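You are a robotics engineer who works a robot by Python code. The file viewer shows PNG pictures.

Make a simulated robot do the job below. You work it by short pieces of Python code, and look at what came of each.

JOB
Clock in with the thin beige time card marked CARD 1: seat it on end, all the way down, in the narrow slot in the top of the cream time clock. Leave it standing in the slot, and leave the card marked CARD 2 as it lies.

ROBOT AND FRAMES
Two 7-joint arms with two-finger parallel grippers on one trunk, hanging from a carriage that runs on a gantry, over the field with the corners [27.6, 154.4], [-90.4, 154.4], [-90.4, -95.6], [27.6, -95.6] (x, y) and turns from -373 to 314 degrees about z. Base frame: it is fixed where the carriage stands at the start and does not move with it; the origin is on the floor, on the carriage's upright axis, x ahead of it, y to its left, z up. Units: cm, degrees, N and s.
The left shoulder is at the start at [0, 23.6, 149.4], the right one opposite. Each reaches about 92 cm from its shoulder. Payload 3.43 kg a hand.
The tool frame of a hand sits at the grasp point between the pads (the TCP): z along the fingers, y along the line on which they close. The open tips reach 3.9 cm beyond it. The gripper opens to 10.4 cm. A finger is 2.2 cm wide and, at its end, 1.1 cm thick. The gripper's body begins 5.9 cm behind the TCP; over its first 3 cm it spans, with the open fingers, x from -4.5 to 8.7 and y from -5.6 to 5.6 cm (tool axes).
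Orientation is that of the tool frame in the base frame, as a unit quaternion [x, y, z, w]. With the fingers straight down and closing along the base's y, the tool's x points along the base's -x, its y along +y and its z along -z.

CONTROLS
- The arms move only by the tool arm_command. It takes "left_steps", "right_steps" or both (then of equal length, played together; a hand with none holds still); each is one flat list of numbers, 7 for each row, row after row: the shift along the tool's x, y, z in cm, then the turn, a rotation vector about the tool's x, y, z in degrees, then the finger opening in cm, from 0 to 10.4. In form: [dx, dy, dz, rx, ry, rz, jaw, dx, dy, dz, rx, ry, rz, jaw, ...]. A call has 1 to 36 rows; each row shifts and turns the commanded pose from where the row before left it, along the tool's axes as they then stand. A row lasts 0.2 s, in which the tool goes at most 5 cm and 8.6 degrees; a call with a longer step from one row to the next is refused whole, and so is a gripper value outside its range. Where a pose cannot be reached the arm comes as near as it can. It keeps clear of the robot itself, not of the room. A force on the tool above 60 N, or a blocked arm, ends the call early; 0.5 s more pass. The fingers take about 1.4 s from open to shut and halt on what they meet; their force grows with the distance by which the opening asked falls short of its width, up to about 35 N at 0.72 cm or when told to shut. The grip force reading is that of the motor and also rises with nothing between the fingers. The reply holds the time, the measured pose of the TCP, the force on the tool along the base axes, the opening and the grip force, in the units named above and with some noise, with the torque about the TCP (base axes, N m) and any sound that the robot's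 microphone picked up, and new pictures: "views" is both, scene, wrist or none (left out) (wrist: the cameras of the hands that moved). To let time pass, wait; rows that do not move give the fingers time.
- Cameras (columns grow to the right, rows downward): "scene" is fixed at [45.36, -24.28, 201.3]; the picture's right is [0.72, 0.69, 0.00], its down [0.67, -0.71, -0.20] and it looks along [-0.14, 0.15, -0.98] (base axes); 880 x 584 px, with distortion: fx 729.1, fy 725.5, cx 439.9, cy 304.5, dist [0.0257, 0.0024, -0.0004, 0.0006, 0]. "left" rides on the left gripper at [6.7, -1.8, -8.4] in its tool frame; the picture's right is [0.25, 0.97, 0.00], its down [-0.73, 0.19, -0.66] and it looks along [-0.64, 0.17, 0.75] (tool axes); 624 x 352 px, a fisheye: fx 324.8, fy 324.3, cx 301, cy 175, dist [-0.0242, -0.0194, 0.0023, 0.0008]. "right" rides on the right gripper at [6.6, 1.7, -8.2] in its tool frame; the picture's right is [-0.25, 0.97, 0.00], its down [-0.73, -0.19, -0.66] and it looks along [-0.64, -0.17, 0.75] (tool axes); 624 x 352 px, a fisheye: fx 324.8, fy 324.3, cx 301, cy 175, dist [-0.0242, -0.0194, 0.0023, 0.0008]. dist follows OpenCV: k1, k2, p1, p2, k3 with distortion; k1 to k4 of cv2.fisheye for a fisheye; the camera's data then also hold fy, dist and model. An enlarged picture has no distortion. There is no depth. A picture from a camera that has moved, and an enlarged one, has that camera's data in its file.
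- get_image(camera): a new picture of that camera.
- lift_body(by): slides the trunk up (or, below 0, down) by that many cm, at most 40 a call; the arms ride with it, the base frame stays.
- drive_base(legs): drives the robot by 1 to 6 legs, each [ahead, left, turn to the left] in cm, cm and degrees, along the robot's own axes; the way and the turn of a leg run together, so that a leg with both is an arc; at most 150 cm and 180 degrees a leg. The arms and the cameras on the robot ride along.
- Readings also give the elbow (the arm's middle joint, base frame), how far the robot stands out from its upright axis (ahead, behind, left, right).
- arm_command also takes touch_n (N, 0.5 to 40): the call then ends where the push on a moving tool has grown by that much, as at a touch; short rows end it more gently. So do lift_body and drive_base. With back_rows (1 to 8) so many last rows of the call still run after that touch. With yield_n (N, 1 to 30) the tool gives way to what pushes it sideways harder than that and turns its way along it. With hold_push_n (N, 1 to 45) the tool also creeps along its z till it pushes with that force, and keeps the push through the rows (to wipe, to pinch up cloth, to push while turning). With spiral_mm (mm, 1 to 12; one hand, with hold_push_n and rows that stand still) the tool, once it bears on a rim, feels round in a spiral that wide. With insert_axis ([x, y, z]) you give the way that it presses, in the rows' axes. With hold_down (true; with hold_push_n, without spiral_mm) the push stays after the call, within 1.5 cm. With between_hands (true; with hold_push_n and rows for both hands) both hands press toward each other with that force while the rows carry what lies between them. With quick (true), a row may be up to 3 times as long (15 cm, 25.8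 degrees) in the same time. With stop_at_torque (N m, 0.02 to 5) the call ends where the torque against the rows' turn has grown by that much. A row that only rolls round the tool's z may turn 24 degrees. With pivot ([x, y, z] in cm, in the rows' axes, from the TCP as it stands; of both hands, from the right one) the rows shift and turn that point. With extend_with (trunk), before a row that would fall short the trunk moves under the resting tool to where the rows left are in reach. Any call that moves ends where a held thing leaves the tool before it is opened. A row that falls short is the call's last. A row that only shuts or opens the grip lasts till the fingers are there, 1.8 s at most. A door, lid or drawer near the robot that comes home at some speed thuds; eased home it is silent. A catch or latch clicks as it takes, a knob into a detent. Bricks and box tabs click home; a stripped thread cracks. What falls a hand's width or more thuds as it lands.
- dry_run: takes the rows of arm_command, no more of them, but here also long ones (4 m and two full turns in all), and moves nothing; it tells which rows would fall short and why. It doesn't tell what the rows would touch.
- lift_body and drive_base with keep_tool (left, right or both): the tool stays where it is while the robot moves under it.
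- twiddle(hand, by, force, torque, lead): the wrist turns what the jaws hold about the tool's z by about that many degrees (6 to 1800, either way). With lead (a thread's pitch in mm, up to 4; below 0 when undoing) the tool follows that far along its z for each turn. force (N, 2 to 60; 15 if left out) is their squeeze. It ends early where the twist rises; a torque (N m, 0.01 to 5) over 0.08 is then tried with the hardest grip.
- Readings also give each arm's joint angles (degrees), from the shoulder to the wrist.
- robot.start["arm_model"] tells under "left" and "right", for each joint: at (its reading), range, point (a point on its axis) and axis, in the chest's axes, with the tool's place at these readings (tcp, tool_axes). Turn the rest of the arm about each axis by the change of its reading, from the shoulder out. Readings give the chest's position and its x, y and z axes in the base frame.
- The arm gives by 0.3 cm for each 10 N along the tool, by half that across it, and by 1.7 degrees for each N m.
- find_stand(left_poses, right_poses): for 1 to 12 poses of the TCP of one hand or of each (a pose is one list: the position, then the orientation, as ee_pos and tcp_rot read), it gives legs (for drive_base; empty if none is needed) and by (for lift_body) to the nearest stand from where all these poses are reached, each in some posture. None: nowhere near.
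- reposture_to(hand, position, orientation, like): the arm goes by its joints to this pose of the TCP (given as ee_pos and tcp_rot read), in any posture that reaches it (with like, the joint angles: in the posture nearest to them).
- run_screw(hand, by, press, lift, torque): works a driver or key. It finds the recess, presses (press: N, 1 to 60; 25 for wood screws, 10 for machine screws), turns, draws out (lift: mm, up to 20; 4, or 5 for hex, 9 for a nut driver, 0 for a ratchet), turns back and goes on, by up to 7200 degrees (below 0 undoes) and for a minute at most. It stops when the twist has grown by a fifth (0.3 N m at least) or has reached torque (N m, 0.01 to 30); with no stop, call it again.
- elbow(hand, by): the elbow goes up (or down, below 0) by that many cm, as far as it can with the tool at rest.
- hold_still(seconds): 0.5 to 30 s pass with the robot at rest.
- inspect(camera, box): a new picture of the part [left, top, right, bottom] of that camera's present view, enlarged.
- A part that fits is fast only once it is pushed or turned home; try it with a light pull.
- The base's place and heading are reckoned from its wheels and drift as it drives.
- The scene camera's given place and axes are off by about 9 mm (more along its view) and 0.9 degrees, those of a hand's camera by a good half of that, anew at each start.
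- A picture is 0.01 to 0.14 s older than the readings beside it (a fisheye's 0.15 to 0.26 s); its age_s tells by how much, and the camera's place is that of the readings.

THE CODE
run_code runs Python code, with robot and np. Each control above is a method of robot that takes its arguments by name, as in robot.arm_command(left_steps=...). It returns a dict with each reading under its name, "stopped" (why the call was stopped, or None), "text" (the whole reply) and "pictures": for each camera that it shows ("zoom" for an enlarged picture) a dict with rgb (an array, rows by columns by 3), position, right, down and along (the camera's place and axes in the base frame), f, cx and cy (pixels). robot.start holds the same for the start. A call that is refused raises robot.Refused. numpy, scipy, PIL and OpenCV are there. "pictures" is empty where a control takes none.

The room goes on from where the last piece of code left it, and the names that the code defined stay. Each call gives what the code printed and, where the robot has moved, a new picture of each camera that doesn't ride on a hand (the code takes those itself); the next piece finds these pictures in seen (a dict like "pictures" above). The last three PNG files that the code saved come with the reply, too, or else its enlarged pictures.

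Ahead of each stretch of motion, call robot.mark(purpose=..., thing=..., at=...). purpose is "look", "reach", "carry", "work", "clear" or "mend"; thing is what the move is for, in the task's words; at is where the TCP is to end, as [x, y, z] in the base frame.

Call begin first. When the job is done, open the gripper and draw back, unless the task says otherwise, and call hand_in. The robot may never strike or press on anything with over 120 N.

Request:
begin()

```text
The code runs in /workdir/runs/start0.
time_s: 0.0
left_ee_pos: [36.88, 41.88, 99.87]
left_tcp_rot: [0.0, 1.0, 0.0, -0.001]
left_contact_force: [0.8, 0.1, 0.3]
left_torque: [-0.01, 0.0, -0.02]
left_gripper_width: 10.38
left_gripper_force: 0.0
left_joint angles: [26.4, -14.6, 28.5, 85.5, 43.0, -123.5, 16.6]
left_elbow: [3.08, 25.06, 119.1]
right_ee_pos: [24.41, -21.97, 100.03]
right_tcp_rot: [0.001, 1.0, -0.001, -0.001]
right_contact_force: [-0.3, -0.1, 0.1]
right_torque: [-0.01, -0.01, -0.01]
right_gripper_width: 10.38
right_gripper_force: 0.3
right_joint angles: [-3.7, -44.7, 25.2, 115.2, 140.4, 117.8, 144.1]
right_elbow: [-13.6, -24.44, 121.22]
trunk travel left (down, up): [-58.7, 5.3]
robot x, y, heading: [0.16, -0.18, -0.1]
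stands out: [42.3, 19.0, 48.5, 31.1]
chest position: [-0.12, 0.04, 149.45]
chest axes: [[1.0, 0.0, 0.0], [0.0, 1.0, 0.0], [0.0, 0.0, 1.0]]
at 0 s; pictures: scene
```

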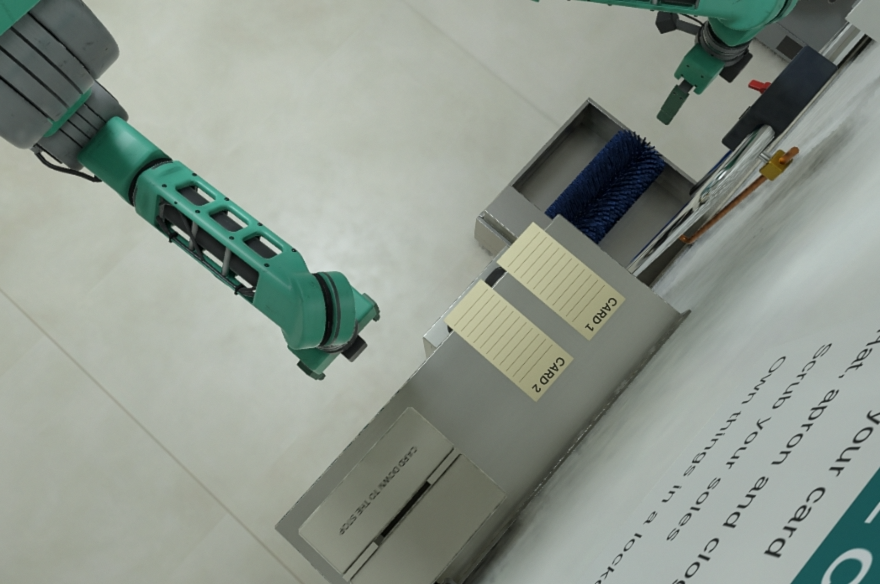

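```python
from PIL import Image
import json
print(robot.start.keys())
print(robot.start['arm_model'])
for c in ['scene','left','right']:
    r=robot.get_image(camera=c)
    p=r['pictures'][c]
    print(c,{k:v for k,v in p.items() if k!='rgb'})
    Image.fromarray(p['rgb']).resize((p['rgb'].shape[1]*2,p['rgb'].shape[0]*2),Image.LANCZOS).save(c+'.png')
```

```text
dict_keys(['stopped', 'text', 'time_s', 'left_ee_pos', 'left_tcp_rot', 'left_contact_force', 'left_torque', 'left_gripper_width', 'left_gripper_force', 'left_joint angles', 'left_elbow', 'right_ee_pos', 'right_tcp_rot', 'right_contact_force', 'right_torque', 'right_gripper_width', 'right_gripper_force', 'right_joint angles', 'right_elbow', 'trunk travel left (down, up)', 'robot x, y, heading', 'stands out', 'chest position', 'chest axes', 'pictures', 'arm_model'])
{'left': {'at': [26.41, -14.6, 28.52, 85.54, 42.97, -123.54, 16.57], 'range': [[-107.0, 107.0], [-66.0, 124.0], [-26.0, 95.0], [2.0, 147.0], [-164.0, 164.0], [-164.0, 164.0], [-172.0, 172.0]], 'point': [[0.0, 23.59, 10.28], [0.0, 23.59, 0.0], [-3.65, 21.78, -15.65], [3.1, 25.13, -30.44], [14.29, 30.69, -32.16], [36.92, 41.93, -27.95], [36.92, 41.93, -34.95]], 'axis': [[0.0, 0.0, 1.0], [0.4448, -0.8956, 0.0], [0.4448, -0.8956, 0.0], [0.4448, -0.8956, 0.0], [-0.8835, -0.4387, -0.1643], [-0.2469, -0.83, 0.5001], [-0.0001, -0.0001, 1.0]], 'slides': [False, False, False, False, False, False, False], 'tcp': [36.92, 41.93, -49.4], 'tool_axes': [[-1.0, 0.0, -0.0001], [0.0, 1.0, 0.0001], [0.0001, 0.0001, -1.0]]}, 'right': {'at': [-3.73, -44.71, 25.22, 115.22, 140.35, 117.81, 144.08], 'range': [[-107.0, 107.0], [-66.0, 124.0], [-26.0, 95.0], [2.0, 147.0], [-164.0, 164.0], [-164.0, 164.0], [-172.0, 172.0]], 'point': [[0.0, -23.59, 10.28], [0.0, -23.59, 0.0], [-11.35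, -24.33, -11.49], [-13.21, -24.45, -27.98], [-0.87, -23.65, -30.51], [24.56, -21.99, -27.96], [24.56, -21.99, -34.96]], 'axis': [[0.0, 0.0, -1.0], [0.065, -0.9979, 0.0], [0.065, -0.9979, 0.0], [0.065, -0.9979, 0.0], [0.9929, 0.0647, 0.0999], [0.5084, 0.7013, -0.4998], [0.0002, 0.0004, -1.0]], 'slides': [False, False, False, False, False, False, False], 'tcp': [24.56, -21.98, -49.4], 'tool_axes': [[-1.0, 0.0004, -0.0002], [0.0004, 1.0, 0.0003], [0.0002, 0.0004, -1.0]]}}
scene {'position': array([ 45.36, -24.28, 201.3 ]), 'right': array([0.725 , 0.6887, 0.    ]), 'down': array([ 0.6745, -0.71  , -0.2021]), 'along': array([-0.1392,  0.1465, -0.9794]), 'f': 729.1, 'cx': 439.9, 'cy': 304.5, 'fy': 725.5, 'dist': array([ 0.0257,  0.0024, -0.0004,  0.0006,  0.    ]), 'model': 'radial', 'age_s': 0.059}
left {'position': array([ 30.29,  40.13, 108.43]), 'right': array([-2.521e-01,  9.677e-01,  3.000e-04]), 'down': array([0.7293, 0.1898, 0.6574]), 'along': array([ 0.636 ,  0.166 , -0.7536]), 'f': 324.8, 'cx': 301.0, 'cy': 175.0, 'fy': 324.3, 'dist': array([-0.0242, -0.0194,  0.0023,  0.0008]), 'model': 'fisheye', 'age_s': 0.259}
right {'position': array([ 17.92, -20.13, 108.19]), 'right': array([0.2533, 0.9674, 0.0018]), 'down': array([ 0.7295, -0.1922,  0.6564]), 'along': array([ 0.6353, -0.1649, -0.7545]), 'f': 324.8, 'cx': 301.0, 'cy': 175.0, 'fy': 324.3, 'dist': array([-0.0242, -0.0194,  0.0023,  0.0008]), 'model': 'fisheye', 'age_s': 0.209}
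at 0 s; pictures: scene.png, left.png, right.png
```

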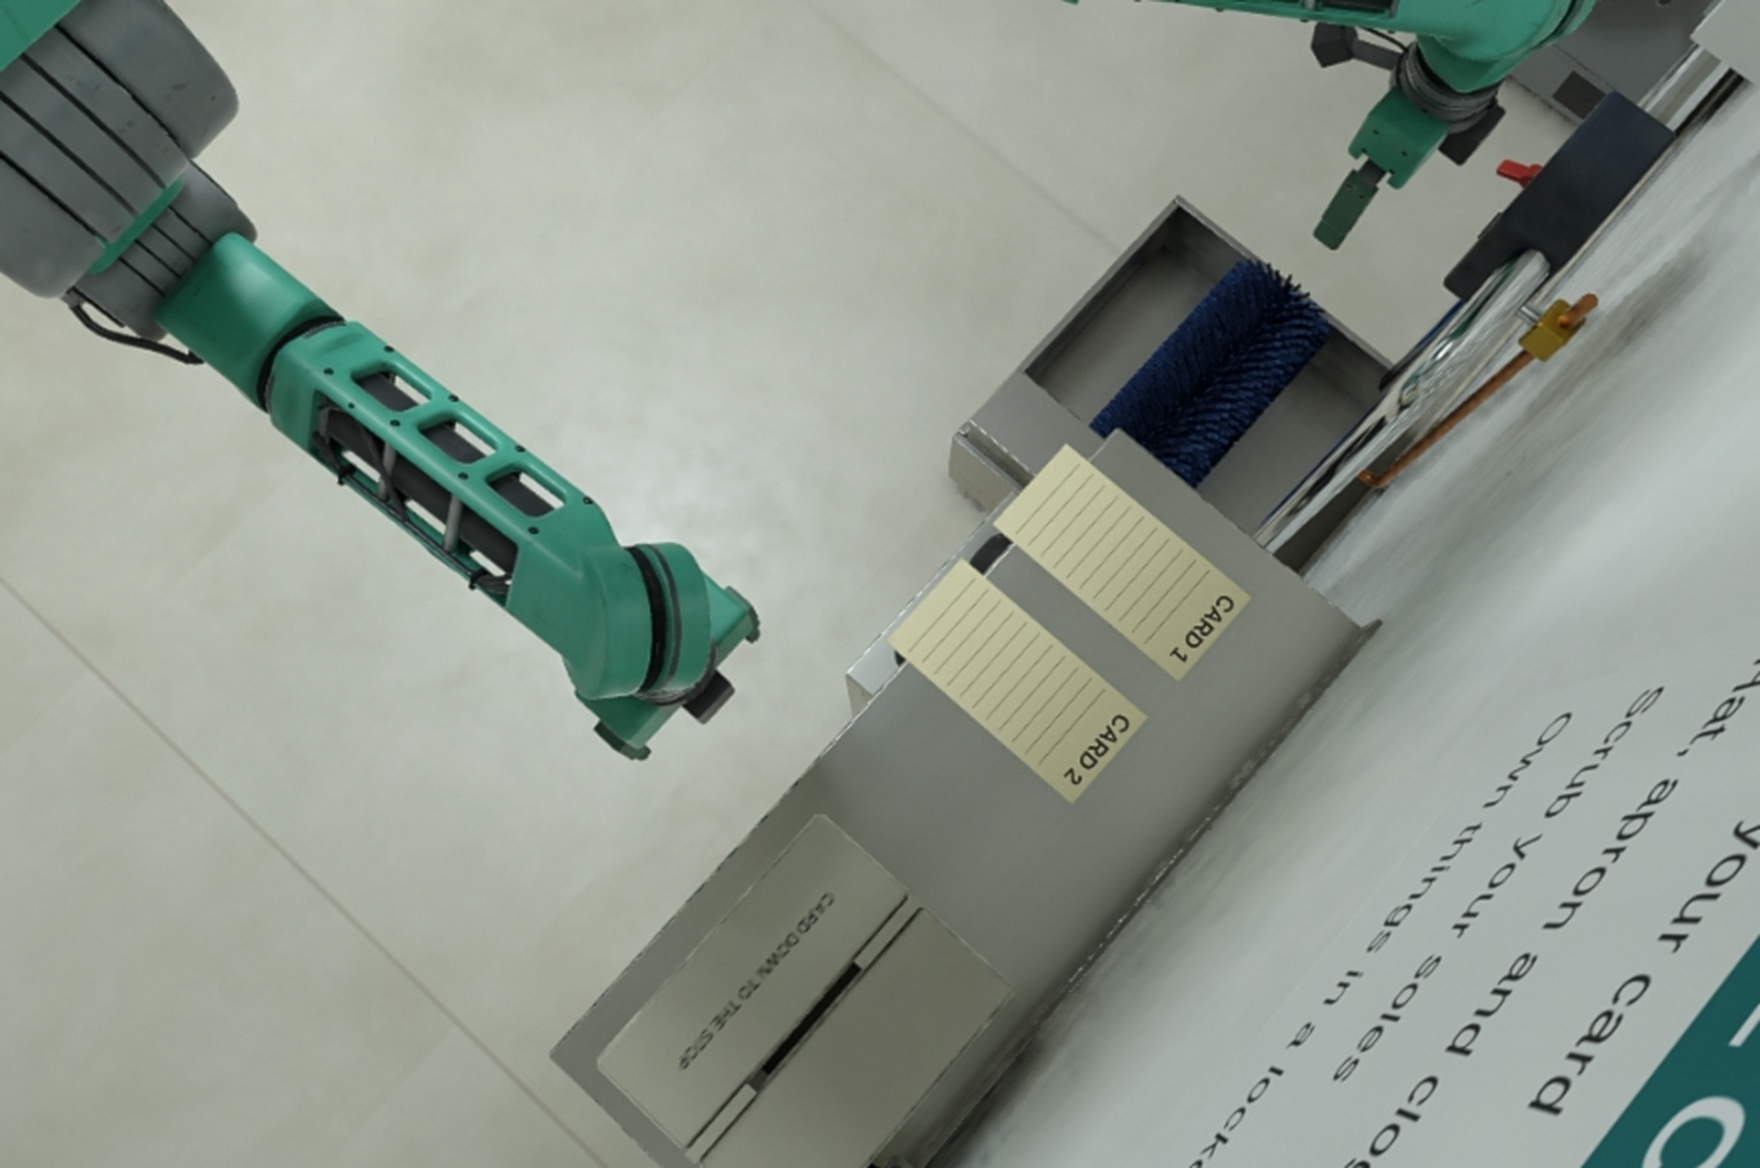

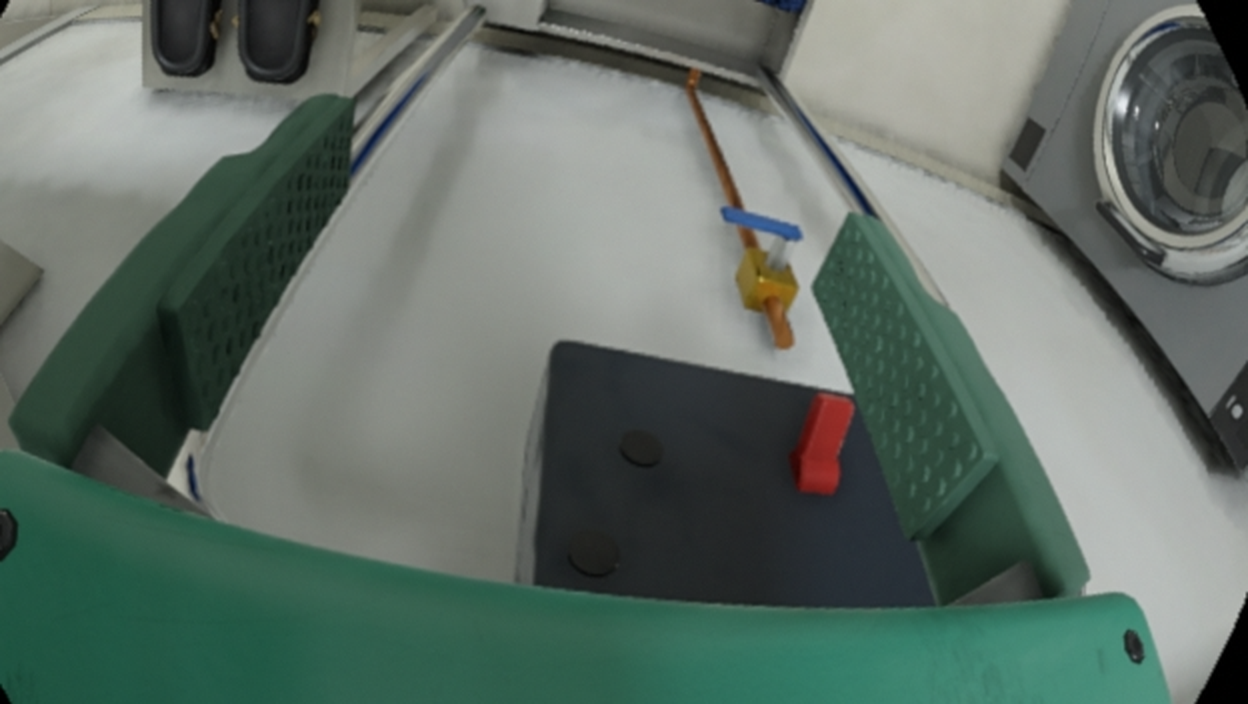

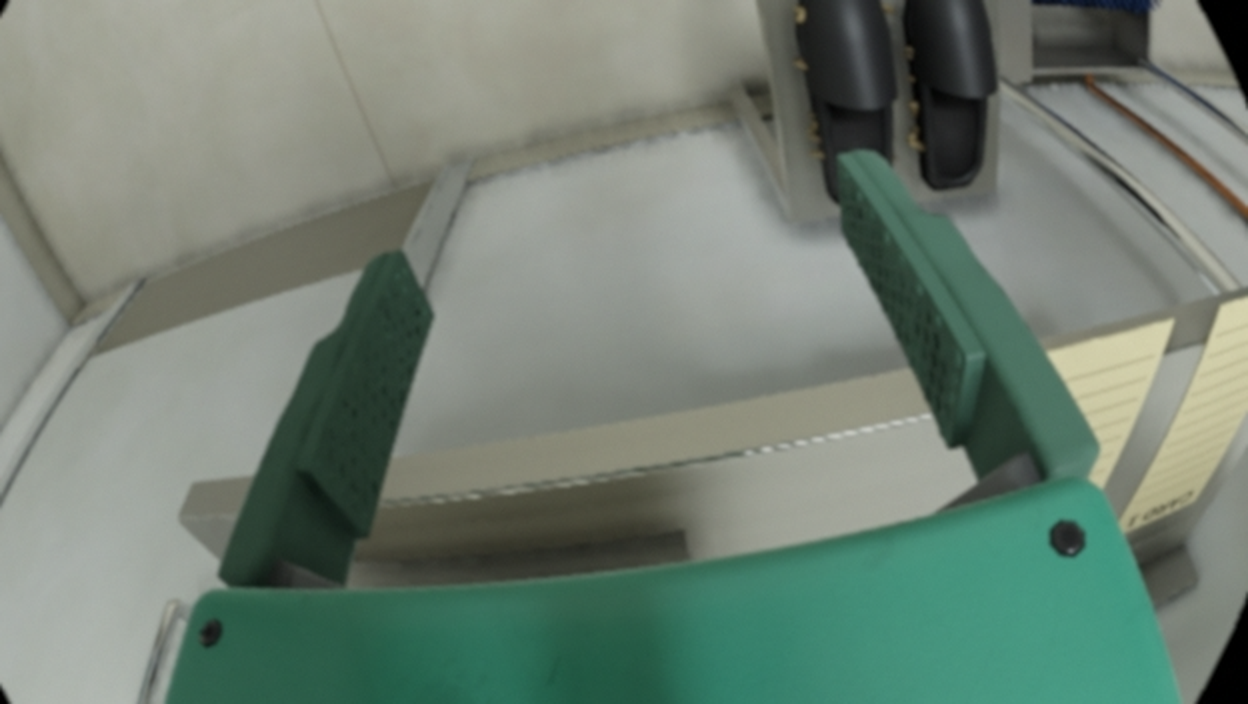

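```python
import cv2
from scipy.spatial.transform import Rotation as Rot
P0={c:robot.get_image(camera=c)['pictures'][c] for c in ['scene','left','right']}
def zoom(cam,box,name):
    r=robot.inspect(camera=cam,box=box); p=r['pictures']['zoom']
    Image.fromarray(p['rgb']).save(name+'.png')
    print(name,p['rgb'].shape,{k:v for k,v in p.items() if k!='rgb'})
    return p
Zc=zoom('scene',[430,205,650,415],'zc')
Zs=zoom('scene',[270,395,520,584],'zs')
Zr=zoom('right',[490,110,624,320],'zr')
```

```text
zc (580, 880, 3) {'position': array([ 45.36, -24.28, 201.3 ]), 'right': array([0.725 , 0.6887, 0.    ]), 'down': array([ 0.6745, -0.71  , -0.2021]), 'along': array([-0.1392,  0.1465, -0.9794]), 'f': 2005.9, 'cx': 165.2, 'cy': 274.8, 'age_s': 0.059}
zs (580, 880, 3) {'position': array([ 45.36, -24.28, 201.3 ]), 'right': array([0.725 , 0.6887, 0.    ]), 'down': array([ 0.6745, -0.71  , -0.2021]), 'along': array([-0.1392,  0.1465, -0.9794]), 'f': 2238.3, 'cx': 577.4, 'cy': -279.0, 'age_s': 0.059}
zr (624, 624, 3) {'position': array([ 17.92, -20.13, 108.19]), 'right': array([0.2533, 0.9674, 0.0018]), 'down': array([ 0.7295, -0.1922,  0.6564]), 'along': array([ 0.6353, -0.1649, -0.7545]), 'f': 249.5, 'cx': 88.9, 'cy': 88.9, 'age_s': 0.209}
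at 0 s; pictures: zc.png, zs.png, zr.png
```

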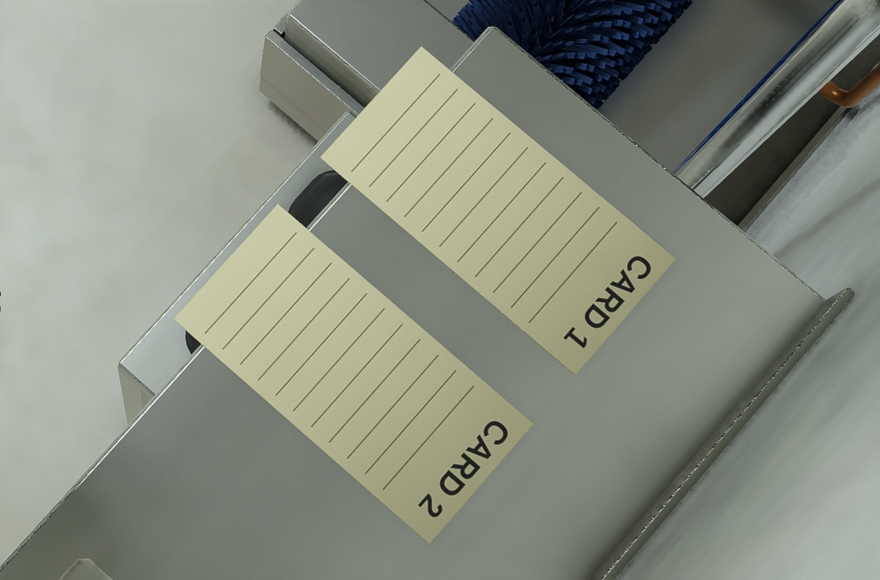

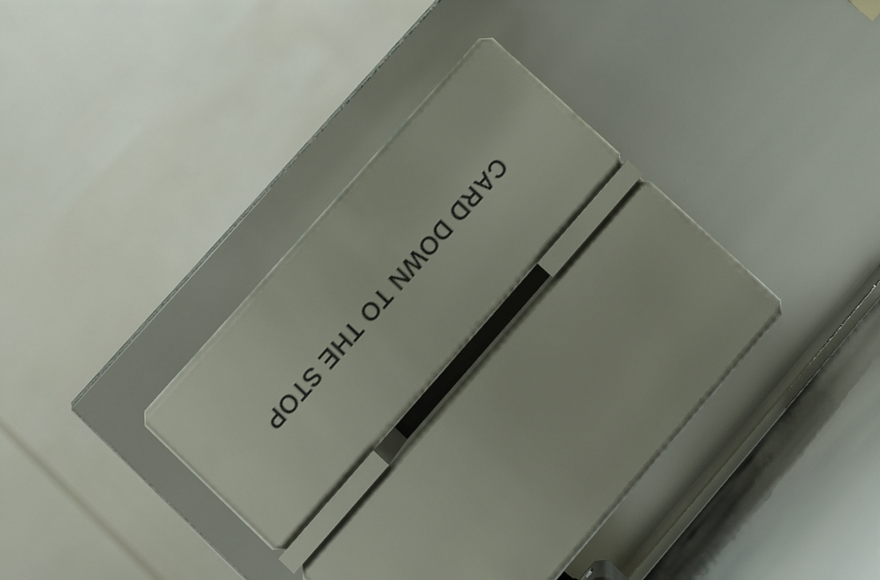

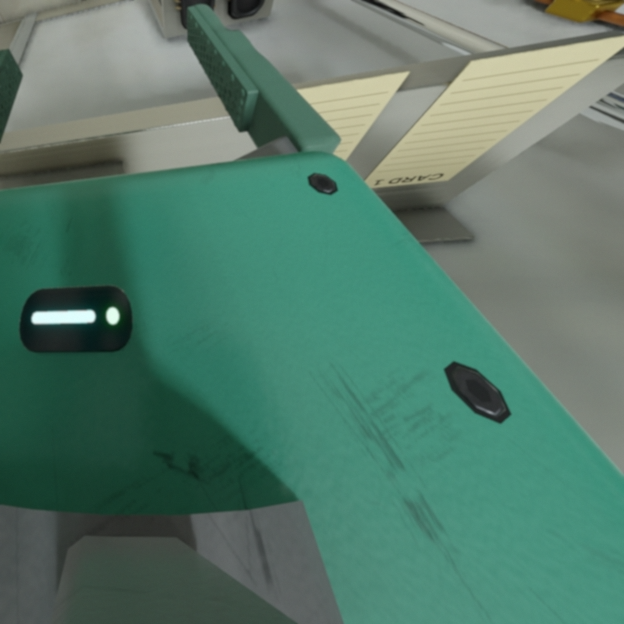

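```python
def ray(p,u,v):
    fx=p['f']; fy=p.get('fy',fx)
    K=np.array([[fx,0,p['cx']],[0,fy,p['cy']],[0,0,1.]])
    pt=np.array([[[u,v]]],float)
    m=p.get('model')
    if m=='fisheye': n=cv2.fisheye.undistortPoints(pt,K,np.array(p['dist'],float))[0,0]
    elif m=='radial': n=cv2.undistortPoints(pt,K,np.array(p['dist'],float))[0,0]
    else: n=np.array([(u-p['cx'])/fx,(v-p['cy'])/fy])
    d=n[0]*np.array(p['right'])+n[1]*np.array(p['down'])+np.array(p['along'])
    return np.array(p['position'],float),d/np.linalg.norm(d)
def proj(p,X):
    X=np.atleast_2d(np.array(X,float))-p['position']
    c=np.stack([X@p['right'],X@p['down'],X@p['along']],1)
    fx=p['f']; fy=p.get('fy',fx); m=p.get('model')
    if m=='fisheye':
        r=np.hypot(c[:,0],c[:,1]); th=np.arctan2(r,c[:,2]); k=p['dist']
        td=th*(1+k[0]*th**2+k[1]*th**4+k[2]*th**6+k[3]*th**8)
        n=c[:,:2]*(td/np.maximum(r,1e-9))[:,None]
    elif m=='radial':
        n=cv2.projectPoints(c,np.zeros(3),np.zeros(3),np.eye(3),np.array(p['dist'],float))[0][:,0]
    else: n=c[:,:2]/c[:,2:]
    return np.stack([n[:,0]*fx+p['cx'],n[:,1]*fy+p['cy']],1)
def onz(p,u,v,z):
    o,d=ray(p,u,v); return o+d*(z-o[2])/d[2]
def tri(*rs):
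    A=np.zeros((3,3));b=np.zeros(3)
    for o,d in rs:
        M=np.eye(3)-np.outer(d,d);A+=M;b+=M@o
    X=np.linalg.solve(A,b)
    return X,[np.linalg.norm(np.cross(X-o,d)) for o,d in rs]
np.set_printoptions(precision=2,suppress=True)
print('card1 near right corner',tri(ray(Zc,321,157),ray(Zr,471,60)))
print('card2 near left corner',tri(ray(Zc,279,205),ray(Zr,409,71)))
print('card1 near left corner',tri(ray(Zc,421,46),ray(Zr,625,36)))
print('shelf corner right',tri(ray(Zs,72,405),ray(P0['right'],181/2,518/2)))
print('card1 far left corner',tri(ray(Zc,675,259),ray(Zr,448,181)))
Zr2=zoom('right',[500,130,624,290],'zr2')
Zr3=zoom('right',[70,190,380,310],'zr3')
Zl=zoom('left',[0,80,100,200],'zl')
```

```text
card1 near right corner (array([32.44,  1.74, 95.13]), [np.float64(0.6977228700354795), np.float64(0.6977228700354825)])
card2 near left corner (array([32.49, -1.77, 95.17]), [np.float64(0.5765866835066988), np.float64(0.5765866835066955)])
card1 near left corner (array([32.54, 10.04, 95.04]), [np.float64(1.1159648320728992), np.float64(1.115964832072889)])
shelf corner right (array([ 35.65, -47.42,  93.47]), [np.float64(0.4039594178125251), np.float64(0.40395941781253625)])
card1 far left corner (array([50.2 , 10.46, 95.22]), [np.float64(0.8928162840092607), np.float64(0.8928162840092697)])
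zr2 (624, 624, 3) {'position': array([ 17.92, -20.13, 108.19]), 'right': array([0.25, 0.97, 0.  ]), 'down': array([ 0.73, -0.19,  0.66]), 'along': array([ 0.64, -0.16, -0.75]), 'f': 516.7, 'cx': -371.1, 'cy': 197.1, 'age_s': 0.209}
zr3 (624, 624, 3) {'position': array([ 17.92, -20.13, 108.19]), 'right': array([0.25, 0.97, 0.  ]), 'down': array([ 0.73, -0.19,  0.66]), 'along': array([ 0.64, -0.16, -0.75]), 'f': 502.8, 'cx': 489.9, 'cy': 156.5, 'age_s': 0.209}
zl (624, 624, 3) {'position': array([ 30.29,  40.13, 108.43]), 'right': array([-0.25,  0.97,  0.  ]), 'down': array([0.73, 0.19, 0.66]), 'along': array([ 0.64,  0.17, -0.75]), 'f': 772.5, 'cx': 1184.6, 'cy': 452.8, 'age_s': 0.259}
at 0 s; pictures: zr2.png, zr3.png, zl.png
```

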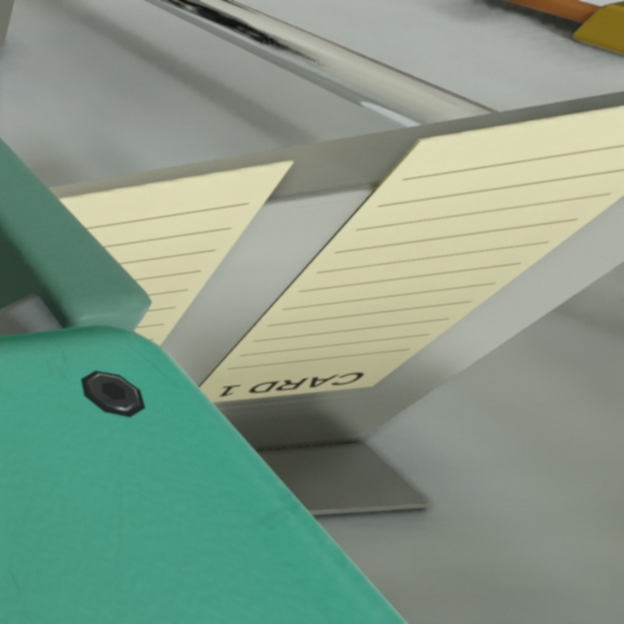

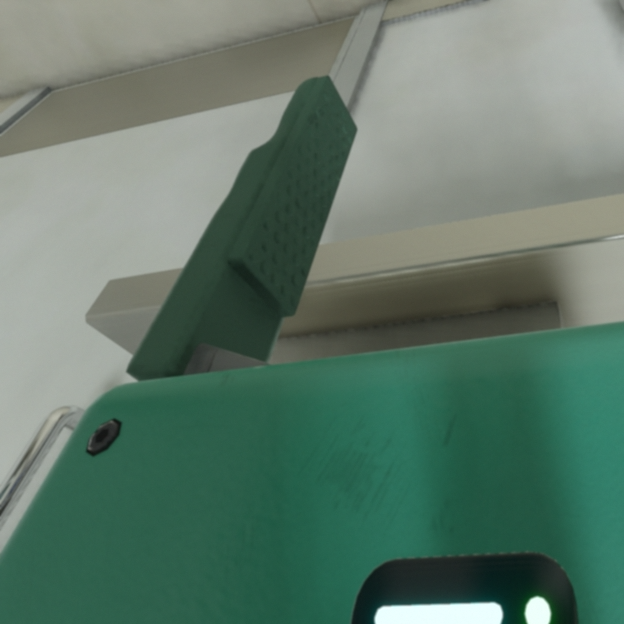

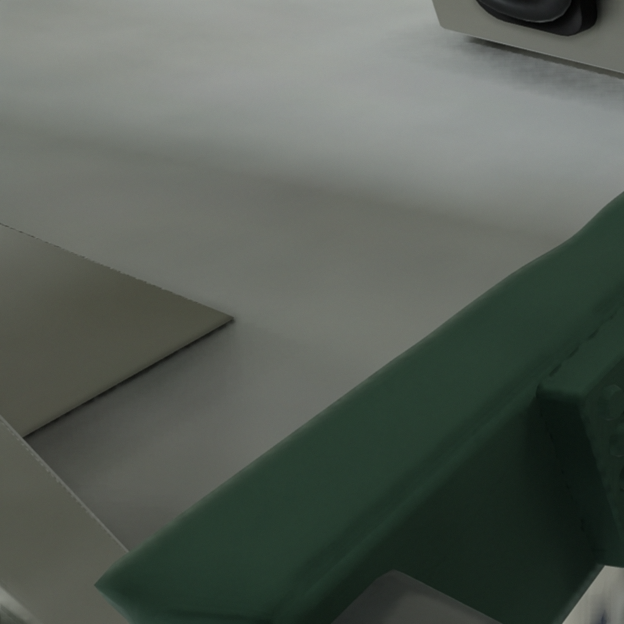

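```python
for z in [95]:
    for n,uv in dict(c1nr=(321,157),c1nl=(421,46),c1fl=(675,259),c1fr=(576,375),c2nl=(279,205),c2nr=(175,319),c2fl=(533,424),c2fr=(430,543),sh_nl=(490,27),edge1=(452,69),edge2=(348,183),edge3=(309,228),edge4=(202,346),edge5=(0,569),sh_fl=(824,298),lip=(851,289)).items():
        print(n,onz(Zc,*uv,z))
    print('sh_nr',onz(Zs,72,405,z),onz(Zs,436,0,z))
    for n,uv in dict(c1nr=(419,140),c2nl=(294,160),c1fl=(374,388),edge2=(376,185),sh_fl=(361,442)).items():
        print('R',n,onz(Zr2,*uv,z))
    print('R c1nl',onz(Zr,625,36,z))
    print('R sh_nr',onz(Zr3,85,319,z),'clock base',onz(Zr3,557,302,z))
for z in [105,110,115]:
    print(z)
    for n,uv in dict(nl=(487,36),nr=(142,421),fl=(783,308),s_ln=(540,263),s_lf=(552,276),s_rn=(374,450),s_rf=(389,464),g_ln=(621,160),g_lf=(643,180)).items():
        print(n,onz(Zs,*uv,z))
Zs2=zoom('scene',[355,465,455,565],'zs2')
Zs3=zoom('scene',[405,430,485,500],'zs3')
Zs4=zoom('scene',[400,500,520,584],'zs4')
```

```text
c1nr [31.9   2.27 95.  ]
c1nl [31.61 10.77 95.  ]
c1fl [49.68 11.28 95.  ]
c1fr [49.98  2.8  95.  ]
c2nl [32.07 -1.29 95.  ]
c2nr [32.31 -9.78 95.  ]
c2fl [50.05 -0.77 95.  ]
c2fr [50.29 -9.23 95.  ]
sh_nl [33.65 14.23 95.  ]
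edge1 [33.75 10.96 95.  ]
edge2 [33.96  2.21 95.  ]
edge3 [34.13 -1.11 95.  ]
edge4 [34.37 -9.85 95.  ]
edge5 [ 34.83 -25.79  95.  ]
sh_fl [56.91 15.18 95.  ]
lip [57.66 16.57 95.  ]
sh_nr [ 35.48 -47.35  95.  ] [ 34.68 -22.75  95.  ]
R c1nr [32.99  1.24 95.  ]
R c2nl [32.92 -2.07 95.  ]
R c1fl [50.81  9.88 95.  ]
R edge2 [34.84  1.16 95.  ]
R sh_fl [58.01 13.22 95.  ]
R c1nl [33.11  8.84 95.  ]
R sh_nr [ 34.1  -44.53  95.  ] clock base [ 38.49 -22.27  95.  ]
105
nl [ 38.33 -22.49 105.  ]
nr [ 38.96 -43.63 105.  ]
fl [ 55.09 -22.08 105.  ]
s_ln [ 46.49 -27.74 105.  ]
s_lf [ 47.21 -27.78 105.  ]
s_rn [ 46.7  -37.85 105.  ]
s_rf [ 47.54 -37.82 105.  ]
g_ln [ 46.04 -22.33 105.  ]
g_lf [ 47.28 -22.29 105.  ]
110
nl [ 38.7  -22.58 110.  ]
nr [ 39.29 -42.63 110.  ]
fl [ 54.58 -22.2  110.  ]
s_ln [ 46.43 -27.56 110.  ]
s_lf [ 47.12 -27.59 110.  ]
s_rn [ 46.64 -37.15 110.  ]
s_rf [ 47.43 -37.12 110.  ]
g_ln [ 46.01 -22.43 110.  ]
g_lf [ 47.18 -22.39 110.  ]
115
nl [ 39.06 -22.67 115.  ]
nr [ 39.62 -41.62 115.  ]
fl [ 54.08 -22.31 115.  ]
s_ln [ 46.37 -27.38 115.  ]
s_lf [ 47.02 -27.41 115.  ]
s_rn [ 46.57 -36.44 115.  ]
s_rf [ 47.31 -36.42 115.  ]
g_ln [ 45.97 -22.53 115.  ]
g_lf [ 47.08 -22.5  115.  ]
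zs2 (580, 880, 3) {'position': array([ 45.36, -24.28, 201.3 ]), 'right': array([0.72, 0.69, 0.  ]), 'down': array([ 0.67, -0.71, -0.2 ]), 'along': array([-0.14,  0.15, -0.98]), 'f': 4234.2, 'cx': 642.4, 'cy': -935.6, 'age_s': 0.059}
zs3 (580, 880, 3) {'position': array([ 45.36, -24.28, 201.3 ]), 'right': array([0.72, 0.69, 0.  ]), 'down': array([ 0.67, -0.71, -0.2 ]), 'along': array([-0.14,  0.15, -0.98]), 'f': 6032.1, 'cx': 397.9, 'cy': -1042.7, 'age_s': 0.059}
zs4 (580, 880, 3) {'position': array([ 45.36, -24.28, 201.3 ]), 'right': array([0.72, 0.69, 0.  ]), 'down': array([ 0.67, -0.71, -0.2 ]), 'along': array([-0.14,  0.15, -0.98]), 'f': 5042.9, 'cx': 301.5, 'cy': -1356.2, 'age_s': 0.059}
at 0 s; pictures: zs2.png, zs3.png, zs4.png
```

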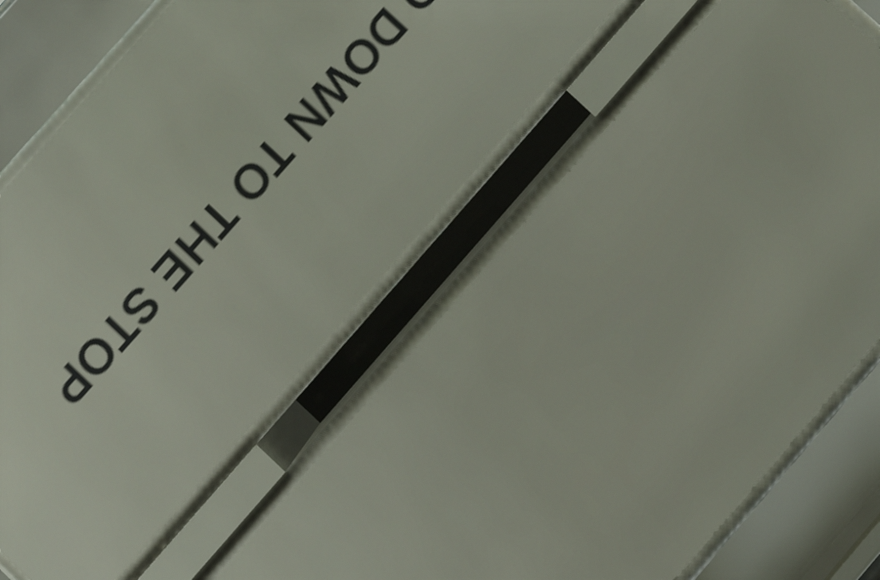

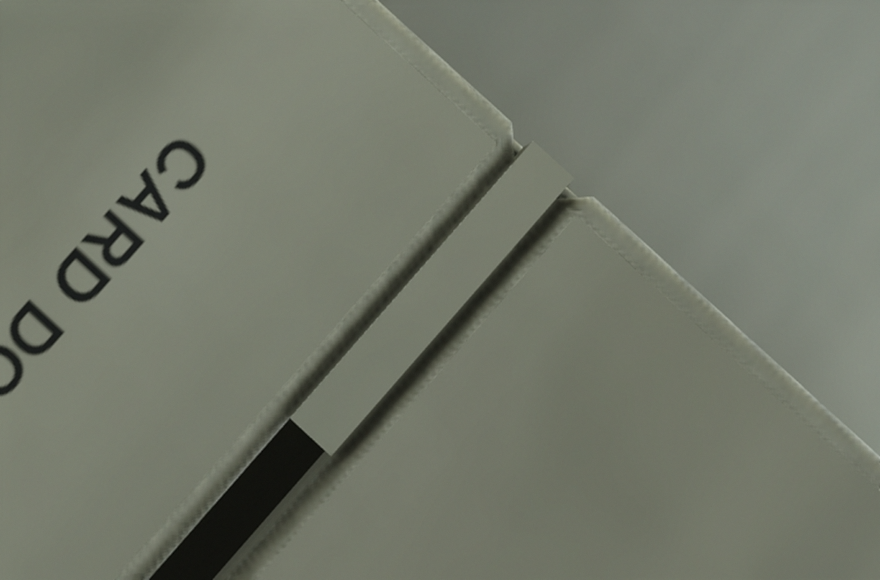

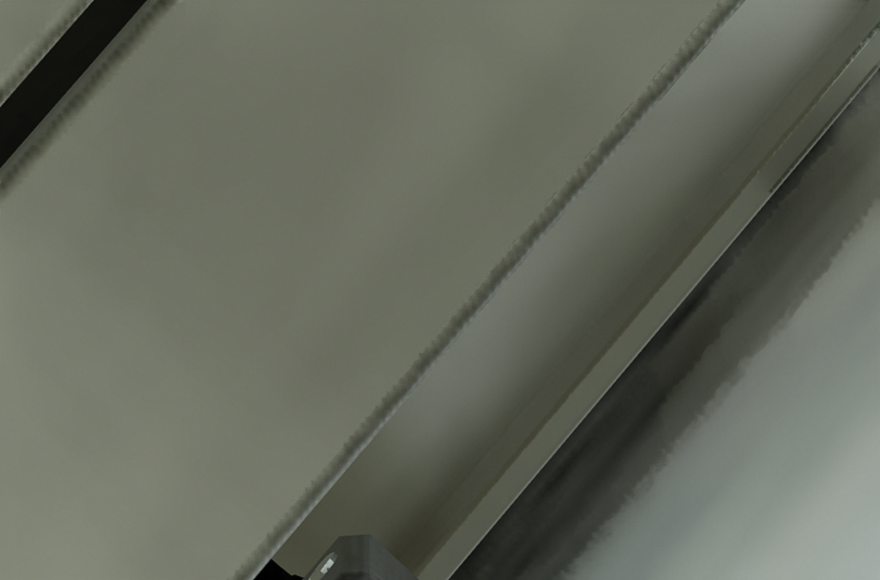

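```python
def Rz(a): return Rot.from_euler('z',a,degrees=True)
def Ry(a): return Rot.from_euler('y',a,degrees=True)
def frame(x,y,z): return Rot.from_matrix(np.array([x,y,z],float).T)
RgA=frame([0,1,0],[0,0,1],[1,0,0]); RgB=frame([0,-1,0],[0,0,-1],[1,0,0])
def rows_for(p,R,poses):
    out=[]
    for q,S,j in poses:
        q=np.array(q,float)
        out+=list(R.inv().apply(q-p))+list((R.inv()*S).as_rotvec(degrees=True))+[j]
        p,R=q,S
    return [float(v) for v in out]
p0=np.array(robot.start['right_ee_pos']);R0=Rot.from_quat(robot.start['right_tcp_rot'])
for nm,Rg in [('A',RgA),('B',RgB)]:
    Ri=Ry(90)*Rg
    ps=[([22,6,95],Rg),([30,6,95],Rg),([28,5,102],Rg),([47,-32,137],Ri),([47,-32,124],Ri)]
    for h in ['right','left']:
        r=robot.find_stand(**{h+'_poses':[list(map(float,p))+list(map(float,R.as_quat())) for p,R in ps]})
        print(nm,h,r['text'])
    r=robot.dry_run(right_steps=rows_for(p0,R0,[(p,R,3) for p,R in ps]))
    print(nm,r['text'])
```

```text
A right legs: [[0.0, 22.5, 0.0]]
by: 0.0
A left legs: [[7.5, -15.0, 0.0]]
by: 0.0
A right hand would fall short: row 1, 2, 3, 4, 5 (row 1: joint 5, 7 at its end (1 is at the shoulder); short by 23.3 cm and 97.0 degrees; another posture of the arm reaches the last pose; with extend_with the robot looks for a place from which the rows are in reach)
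B right legs: [[0.0, 22.5, 0.0]]
by: 0.0
B left legs: [[7.5, -15.0, 0.0]]
by: 0.0
B right hand would fall short: row 1, 2, 3, 4, 5 (row 1: joint 7 at its end (1 is at the shoulder); short by 20.3 cm and 85.0 degrees; another posture of the arm reaches the last pose; with extend_with the robot looks for a place from which the rows are in reach)
at 0 s; pictures: scene
```

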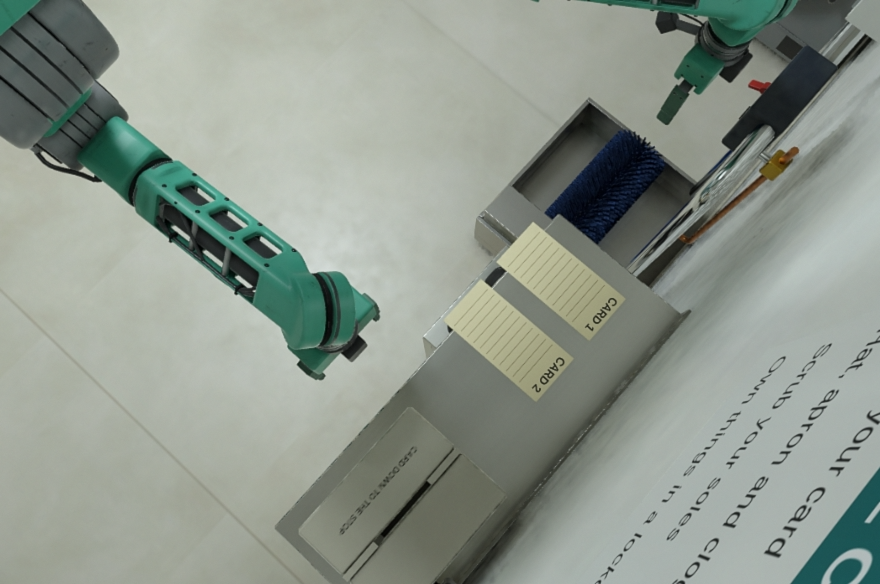

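```python
from scipy.optimize import least_squares
from scipy.spatial.transform import Slerp
AM=robot.start['arm_model']
def rod(a,t):
    K=np.array([[0,-a[2],a[1]],[a[2],0,-a[0]],[-a[1],a[0],0]]);return np.eye(3)+np.sin(t)*K+(1-np.cos(t))*K@K
def fk(h,q,chest,full=False):
    m=AM[h];R=np.eye(3);t=np.zeros(3);pts=[];axs=[]
    for i in range(7):
        a=np.array(m['axis'][i]);a=a/np.linalg.norm(a);p=np.array(m['point'][i])
        pts.append(R@p+t+chest);axs.append(R@a)
        Ri=rod(a,np.radians(q[i]-m['at'][i]))
        t=R@(p-Ri@p)+t;R=R@Ri
    P=R@np.array(m['tcp'])+t+chest;T=R@np.array(m['tool_axes']).T
    return (P,T,np.array(pts),np.array(axs)) if full else (P,T)
def ik(h,P,R,chest,q0,w=0.02,wm=0.0):
    rg=np.array(AM[h]['range']);Rm=R.as_matrix();q0=np.clip(q0,rg[:,0]+1.01,rg[:,1]-1.01);mid=rg.mean(1);hw=(rg[:,1]-rg[:,0])/2
    def f(q):
        p,T=fk(h,q,chest)
        return np.r_[p-P,30*Rot.from_matrix(T@Rm.T).as_rotvec(),w*(q-q0),wm*((q-mid)/hw)**3]
    def J(q):
        p,T,pts,axs=fk(h,q,chest,True)
        return np.vstack([np.cross(axs,p-pts).T*np.pi/180,30*axs.T*np.pi/180,w*np.eye(7),np.diag(wm*3*((q-mid)/hw)**2/hw)])
    s=least_squares(f,q0,J,bounds=(rg[:,0]+1,rg[:,1]-1),max_nfev=40)
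    return s.x,np.linalg.norm(s.fun[:6])
ch0=np.array([0,0,149.4])
rng=np.random.default_rng(0)
np.set_printoptions(precision=1,suppress=True,linewidth=150)
for h,ch in [('right',[-15,10,149.4]),('right',[0,22,149.4]),('left',[-12,-30,149.4])]:
  ch=np.array(ch);rg=np.array(AM[h]['range'])
  for nm,Rg in [('A',RgA),('B',RgB)]:
    for P,R in [([30,6,95],Rg),([47,-32,137],Ry(90)*Rg)]:
        sols={}
        for k in range(14):
            q,e=ik(h,np.array(P),R,ch,rng.uniform(rg[:,0],rg[:,1]),w=1e-4,wm=0.3)
            if e<0.3: sols[tuple(np.round(q/15))]=q
        print(h,ch,nm,P)
        for q in sols.values(): print('    ',q)
```

```text
right [-15.   10.  149.4] A [30, 6, 95]
     [ -39.7  -18.5   27.6   47.8 -107.7  -58.3 -118.9]
     [-39.8 -13.1  13.6  58.7  43.2  56.9  27.9]
right [-15.   10.  149.4] A [47, -32, 137]
     [  16.5   55.8   44.1   13.7  118.   150.2 -168.5]
     [  16.5   55.7   42.6   16.    63.5 -152.   137. ]
right [-15.   10.  149.4] B [30, 6, 95]
     [ -39.7  -12.3   11.7   60.  -106.4  -56.7   57.9]
     [ -39.8  -21.9   38.9   37.4   38.8   60.1 -147.8]
right [-15.   10.  149.4] B [47, -32, 137]
     [ 16.5  55.7  39.9  20.  113.6 155.4   7. ]
     [  16.5   55.7   40.9   18.5   65.3 -154.1  -41.3]
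right [  0.   22.  149.4] A [30, 6, 95]
     [-41.6 -36.7   1.3  87.5  38.3  63.1  32.5]
     [ -41.6  -36.8    1.6   87.3 -107.7  -63.  -113.4]
right [  0.   22.  149.4] A [47, -32, 137]
     [  32.9   26.3   84.6    7.    73.4 -163.   130.5]
     [ 32.9  26.3  84.6   7.  106.6 163.  163.7]
right [  0.   22.  149.4] B [30, 6, 95]
     [ -41.6  -37.1    2.2   87.    38.2   63.1 -147.5]
     [ -41.6  -38.4    4.7   85.6   38.1   63.2 -147.4]
     [ -41.6  -49.2   27.7   70.7   36.    65.  -145.3]
right [  0.   22.  149.4] B [47, -32, 137]
     [ 32.9  26.3  84.6   7.  106.6 163.  -16.3]
     [  32.9   26.3   84.6    7.    73.4 -163.   -49.5]
left [-12.  -30.  149.4] A [30, 6, 95]
     [ 31.1 -21.4   7.2  73.  143.8 -50.  143.5]
     [ 31.1 -22.2   8.9  71.9 -62.4  50.2 -62.9]
     [ 31.1 -32.9  34.2  53.5 -60.4  53.1 -67.7]
left [-12.  -30.  149.4] A [47, -32, 137]
     [-23.5  54.2  42.2  19.4 113.  156.   46.5]
     [ -23.5   54.2   43.2   18.    65.8 -154.7   -0.7]
left [-12.  -30.  149.4] B [30, 6, 95]
     [ 31.1 -20.5   5.2  74.2 143.6 -49.9 -36.3]
     [ 31.1 -23.4  11.6  70.2 -62.2  50.4 116.7]
     [ 31.1 -29.9  26.7  59.5 -61.1  52.  114. ]
left [-12.  -30.  149.4] B [47, -32, 137]
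     [ -23.4   55.5   50.4    5.3   57.6 -144.7  171. ]
     [ -23.5   54.2   43.6   17.3  114.7  154.1 -131.9]
at 0 s; pictures: none, as the robot has not moved
```

```python
def interp(p,R,poses,dl=3,da=7):
    out=[]
    for q,S in poses:
        q=np.array(q,float);n=int(max(np.ceil(np.linalg.norm(q-p)/dl),np.ceil(np.degrees((R.inv()*S).magnitude())/da),1))
        sl=Slerp([0,1],Rot.concatenate([R,S]))
        out+=[(p+(q-p)*k/n,sl(k/n)) for k in range(1,n+1)]
        p,R=q,S
    return out
Rg=Rz(1.7)*RgB;Ri=Rz(1.7)*Ry(90)*RgB
ps=[([22,6,96],Rg),([30.5,6,95],Rg),([29,5,102],Rg),([34,-12,125],Rz(1.7)*Ry(45)*RgB),([47,-32,138],Ri),([47,-32,124],Ri)]
rg=np.array(AM['right']['range'])
for b in [(-10,0),(-15,0),(-10,10),(-15,10),(-10,18),(-5,18),(-14,18)]:
    ch=np.array([b[0],b[1],149.4]);q=np.array(AM['right']['at']);Q=[];E=[]
    for P,R in interp(p0+[b[0],b[1],0],R0,ps):
        q,e=ik('right',P,R,ch,q,w=0.01);Q.append(q);E.append(e)
    Q=np.array(Q);print(b,'err',round(max(E),2),'margin',np.minimum(Q.min(0)-rg[:,0],rg[:,1]-Q.max(0)))
    r=robot.dry_run(right_steps=rows_for(p0+[b[0],b[1],0],R0,[(p,R,3) for p,R in ps]));print('   ',r['text'])
```

```text
(-10, 0) err 6.46 margin [34.3 20.4 12.9  4.7 25.1  1.   1. ]
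    right hand would fall short: row 1, 2, 3 (row 1: joint 3, 7 at its end (1 is at the shoulder); short by 16.8 cm and 71.0 degrees; another posture of the arm reaches the last pose; with extend_with the robot looks for a place from which the rows are in reach)
(-15, 0) err 7.25 margin [42.3 21.  12.9 16.2 25.2  1.   1. ]
    right hand would fall short: row 1, 2, 3 (row 1: joint 7 at its end (1 is at the shoulder); short by 16.3 cm and 63.0 degrees; another posture of the arm reaches the last pose; with extend_with the robot looks for a place from which the rows are in reach)
(-10, 10) err 7.8 margin [39.1 19.6 12.9  8.2 13.   1.   1. ]
    right hand would fall short: row 1, 2, 3, 4 (row 1: joint 7 at its end (1 is at the shoulder); short by 11.6 cm and 71.0 degrees; another posture of the arm reaches the last pose; with extend_with the robot looks for a place from which the rows are in reach)
(-15, 10) err 8.12 margin [50.3 20.8 12.9 16.4 12.1  1.   1. ]
    right hand would fall short: row 1, 2, 3, 4 (row 1: joint 7 at its end (1 is at the shoulder); short by 11.6 cm and 63.0 degrees; another posture of the arm reaches the last pose; with extend_with the robot looks for a place from which the rows are in reach)
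(-10, 18) err 9.35 margin [44.6 18.2 12.9  1.   1.   1.   1. ]
    right hand would fall short: row 1, 2, 3, 4, 5 (row 1: joint 7 at its end (1 is at the shoulder); short by 7.4 cm and 69.0 degrees; another posture of the arm reaches the last pose; with extend_with the robot looks for a place from which the rows are in reach)
(-5, 18) err 9.3 margin [25.4 16.  12.5  1.   1.   1.   1. ]
    right hand would fall short: row 1, 2, 3, 4, 5, 6 (row 1: joint 7 at its end (1 is at the shoulder); short by 6.8 cm and 75.0 degrees; another posture of the arm reaches the last pose; with extend_with the robot looks for a place from which the rows are in reach)
(-14, 18) err 9.14 margin [58.7 19.8 12.9  6.1  1.   1.   1. ]
    right hand would fall short: row 1, 2, 3, 4 (row 1: joint 7 at its end (1 is at the shoulder); short by 8.2 cm and 62.0 degrees; another posture of the arm reaches the last pose; with extend_with the robot looks for a place from which the rows are in reach)
at 0 s; pictures: scene
```

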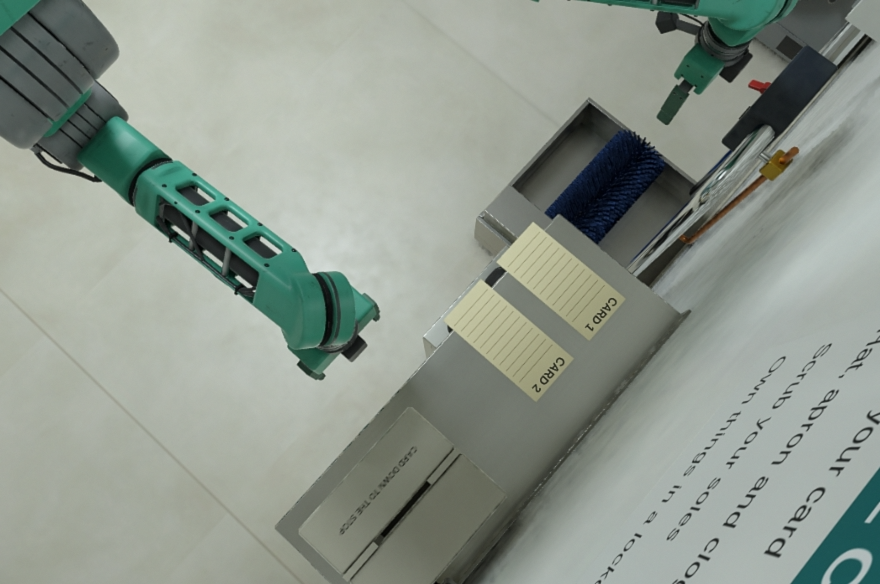

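```python
b=(-15,10)
ch=np.array([b[0],b[1],149.4]);q=np.array(AM['right']['at'])
for P,R in interp(p0+[b[0],b[1],0],R0,ps):
    q,e=ik('right',P,R,ch,q,w=0.01);print(P,q,round(e,2))
```

```text
[ 10.1 -11.   99.8] [ -9.7 -45.2  23.9 116.4 139.  112.1 149. ] 0.0
[ 10.8 -10.   99.6] [-15.4 -45.2  22.7 116.7 136.9 106.8 153.5] 0.0
[11.5 -9.  99.4] [-21.1 -45.   21.6 116.6 134.  102.4 157.7] 0.0
[12.2 -8.  99.1] [-26.4 -44.6  20.6 115.8 130.3  98.6 161.5] 0.0
[12.9 -7.  98.9] [-31.5 -43.9  19.6 114.7 126.1  95.4 165. ] 0.0
[13.6 -6.  98.7] [-36.1 -42.9  18.7 113.1 121.5  92.7 168.1] 0.0
[14.3 -5.  98.5] [-40.3 -41.7  17.7 111.1 116.7  90.4 170.8] 0.0
[15.  -4.  98.2] [-43.8 -31.   -0.6 118.5 111.6  89.9 171. ] 0.19
[15.7 -3.  98. ] [-46.4 -24.3 -11.3 121.4 107.1  88.5 171. ] 0.75
[16.4 -2.  97.8] [-48.7 -22.3 -12.9 119.5 102.7  86.8 171. ] 1.37
[17.1 -1.  97.6] [-50.7 -21.  -13.1 116.8  98.4  85.1 171. ] 1.98
[17.8  0.  97.3] [-52.4 -19.8 -13.1 114.   94.1  83.3 171. ] 2.6
[18.5  1.  97.1] [-53.8 -18.6 -13.1 111.2  89.8  81.3 171. ] 3.23
[19.2  2.  96.9] [-54.9 -17.5 -13.1 108.4  85.5  79.2 171. ] 3.89
[19.9  3.  96.7] [-55.7 -16.4 -13.1 105.6  81.2  77.1 171. ] 4.59
[20.6  4.  96.4] [-56.3 -15.4 -13.1 102.9  76.9  74.8 171. ] 5.33
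[21.3  5.  96.2] [-56.6 -14.4 -13.1 100.2  72.6  72.5 171. ] 6.12
[22.  6. 96.] [-56.7 -13.3 -13.   97.7  68.3  70.1 171. ] 6.95
[24.8  6.  95.7] [-51.1 -10.9 -13.   96.6  71.4  62.7 171. ] 7.43
[27.7  6.  95.3] [-46.1  -8.3 -13.   95.   74.3  55.9 171. ] 7.81
[30.5  6.  95. ] [-41.6  -5.4 -13.   92.9  77.1  49.7 171. ] 8.12
[30.   5.7 97.3] [-41.5  -7.3 -13.   96.6  76.7  49.5 171. ] 7.04
[29.5  5.3 99.7] [-41.4  -9.3 -13.  100.3  76.5  49.1 171. ] 6.0
[ 29.   5. 102.] [-41.2 -11.2 -13.  104.   76.4  48.6 171. ] 4.98
[ 29.5   3.3 104.3] [-36.  -13.9 -13.  108.5  81.7  40.5 171. ] 2.38
[ 30.    1.6 106.6] [-31.5 -16.4 -12.4 112.3  88.1  34.3 168.5] 0.01
[ 30.5  -0.1 108.9] [-27.6 -19.   -9.9 118.1 109.   33.2 147.4] 0.03
[ 31.   -1.8 111.2] [-23.6 -20.6  -7.1 122.8 127.9  36.7 125.8] 0.03
[ 31.5  -3.5 113.5] [-19.6 -21.   -4.3 126.5 141.   44.1 108. ] 0.02
[ 32.   -5.2 115.8] [-15.7 -20.2  -1.5 129.1 148.3  54.2  94.2] 0.01
[ 32.5  -6.9 118.1] [-11.9 -18.2   1.6 130.5 151.5  66.   83.2] 0.01
[ 33.   -8.6 120.4] [ -8.3 -15.2   4.9 130.6 151.9  78.7  73.9] 0.01
[ 33.5 -10.3 122.7] [ -5.  -11.3   8.6 129.2 150.   92.   65.3] 0.01
[ 34. -12. 125.] [ -1.9  -6.8  12.6 126.4 146.5 105.6  56.8] 0.01
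[ 35.3 -14.  126.3] [  1.3  -1.4  15.7 121.  143.  116.4  49. ] 0.01
[ 36.6 -16.  127.6] [  4.1   3.9  18.8 114.6 138.5 126.7  41.1] 0.01
[ 37.9 -18.  128.9] [  6.5   9.1  22.  107.2 133.1 136.4  33. ] 0.01
[ 39.2 -20.  130.2] [  8.6  14.   25.8  98.6 126.8 145.5  24.5] 0.01
[ 40.5 -22.  131.5] [ 10.4  18.3  30.6  88.3 120.  153.8  15.9] 0.01
[ 41.8 -24.  132.8] [ 11.9  22.3  36.6  75.9 113.6 160.6   8.1] 0.02
[ 43.1 -26.  134.1] [ 13.3  26.3  44.3  60.3 110.6 163.    3.9] 0.02
[ 44.4 -28.  135.4] [ 14.5  33.2  48.3  45.  109.5 163.    1.9] 0.01
[ 45.7 -30.  136.7] [ 15.6  43.7  45.5  33.  108.1 163.    0.1] 0.01
[ 47. -32. 138.] [ 16.5  57.3  36.   24.2 107.7 161.9  -0.5] 0.01
[ 47.  -32.  135.2] [ 16.5  54.   33.8  29.1 110.  159.4   1.8] 0.0
[ 47.  -32.  132.4] [ 16.5  51.3  31.   33.5 112.9 156.1   4.7] 0.0
[ 47.  -32.  129.6] [ 16.5  49.2  28.   37.3 116.2 152.3   8. ] 0.0
[ 47.  -32.  126.8] [ 16.5  47.6  24.9  40.2 119.9 148.   11.6] 0.0
[ 47. -32. 124.] [ 16.5  46.3  22.   42.2 123.5 143.3  15.3] 0.0
at 0 s; pictures: none, as the robot has not moved
```

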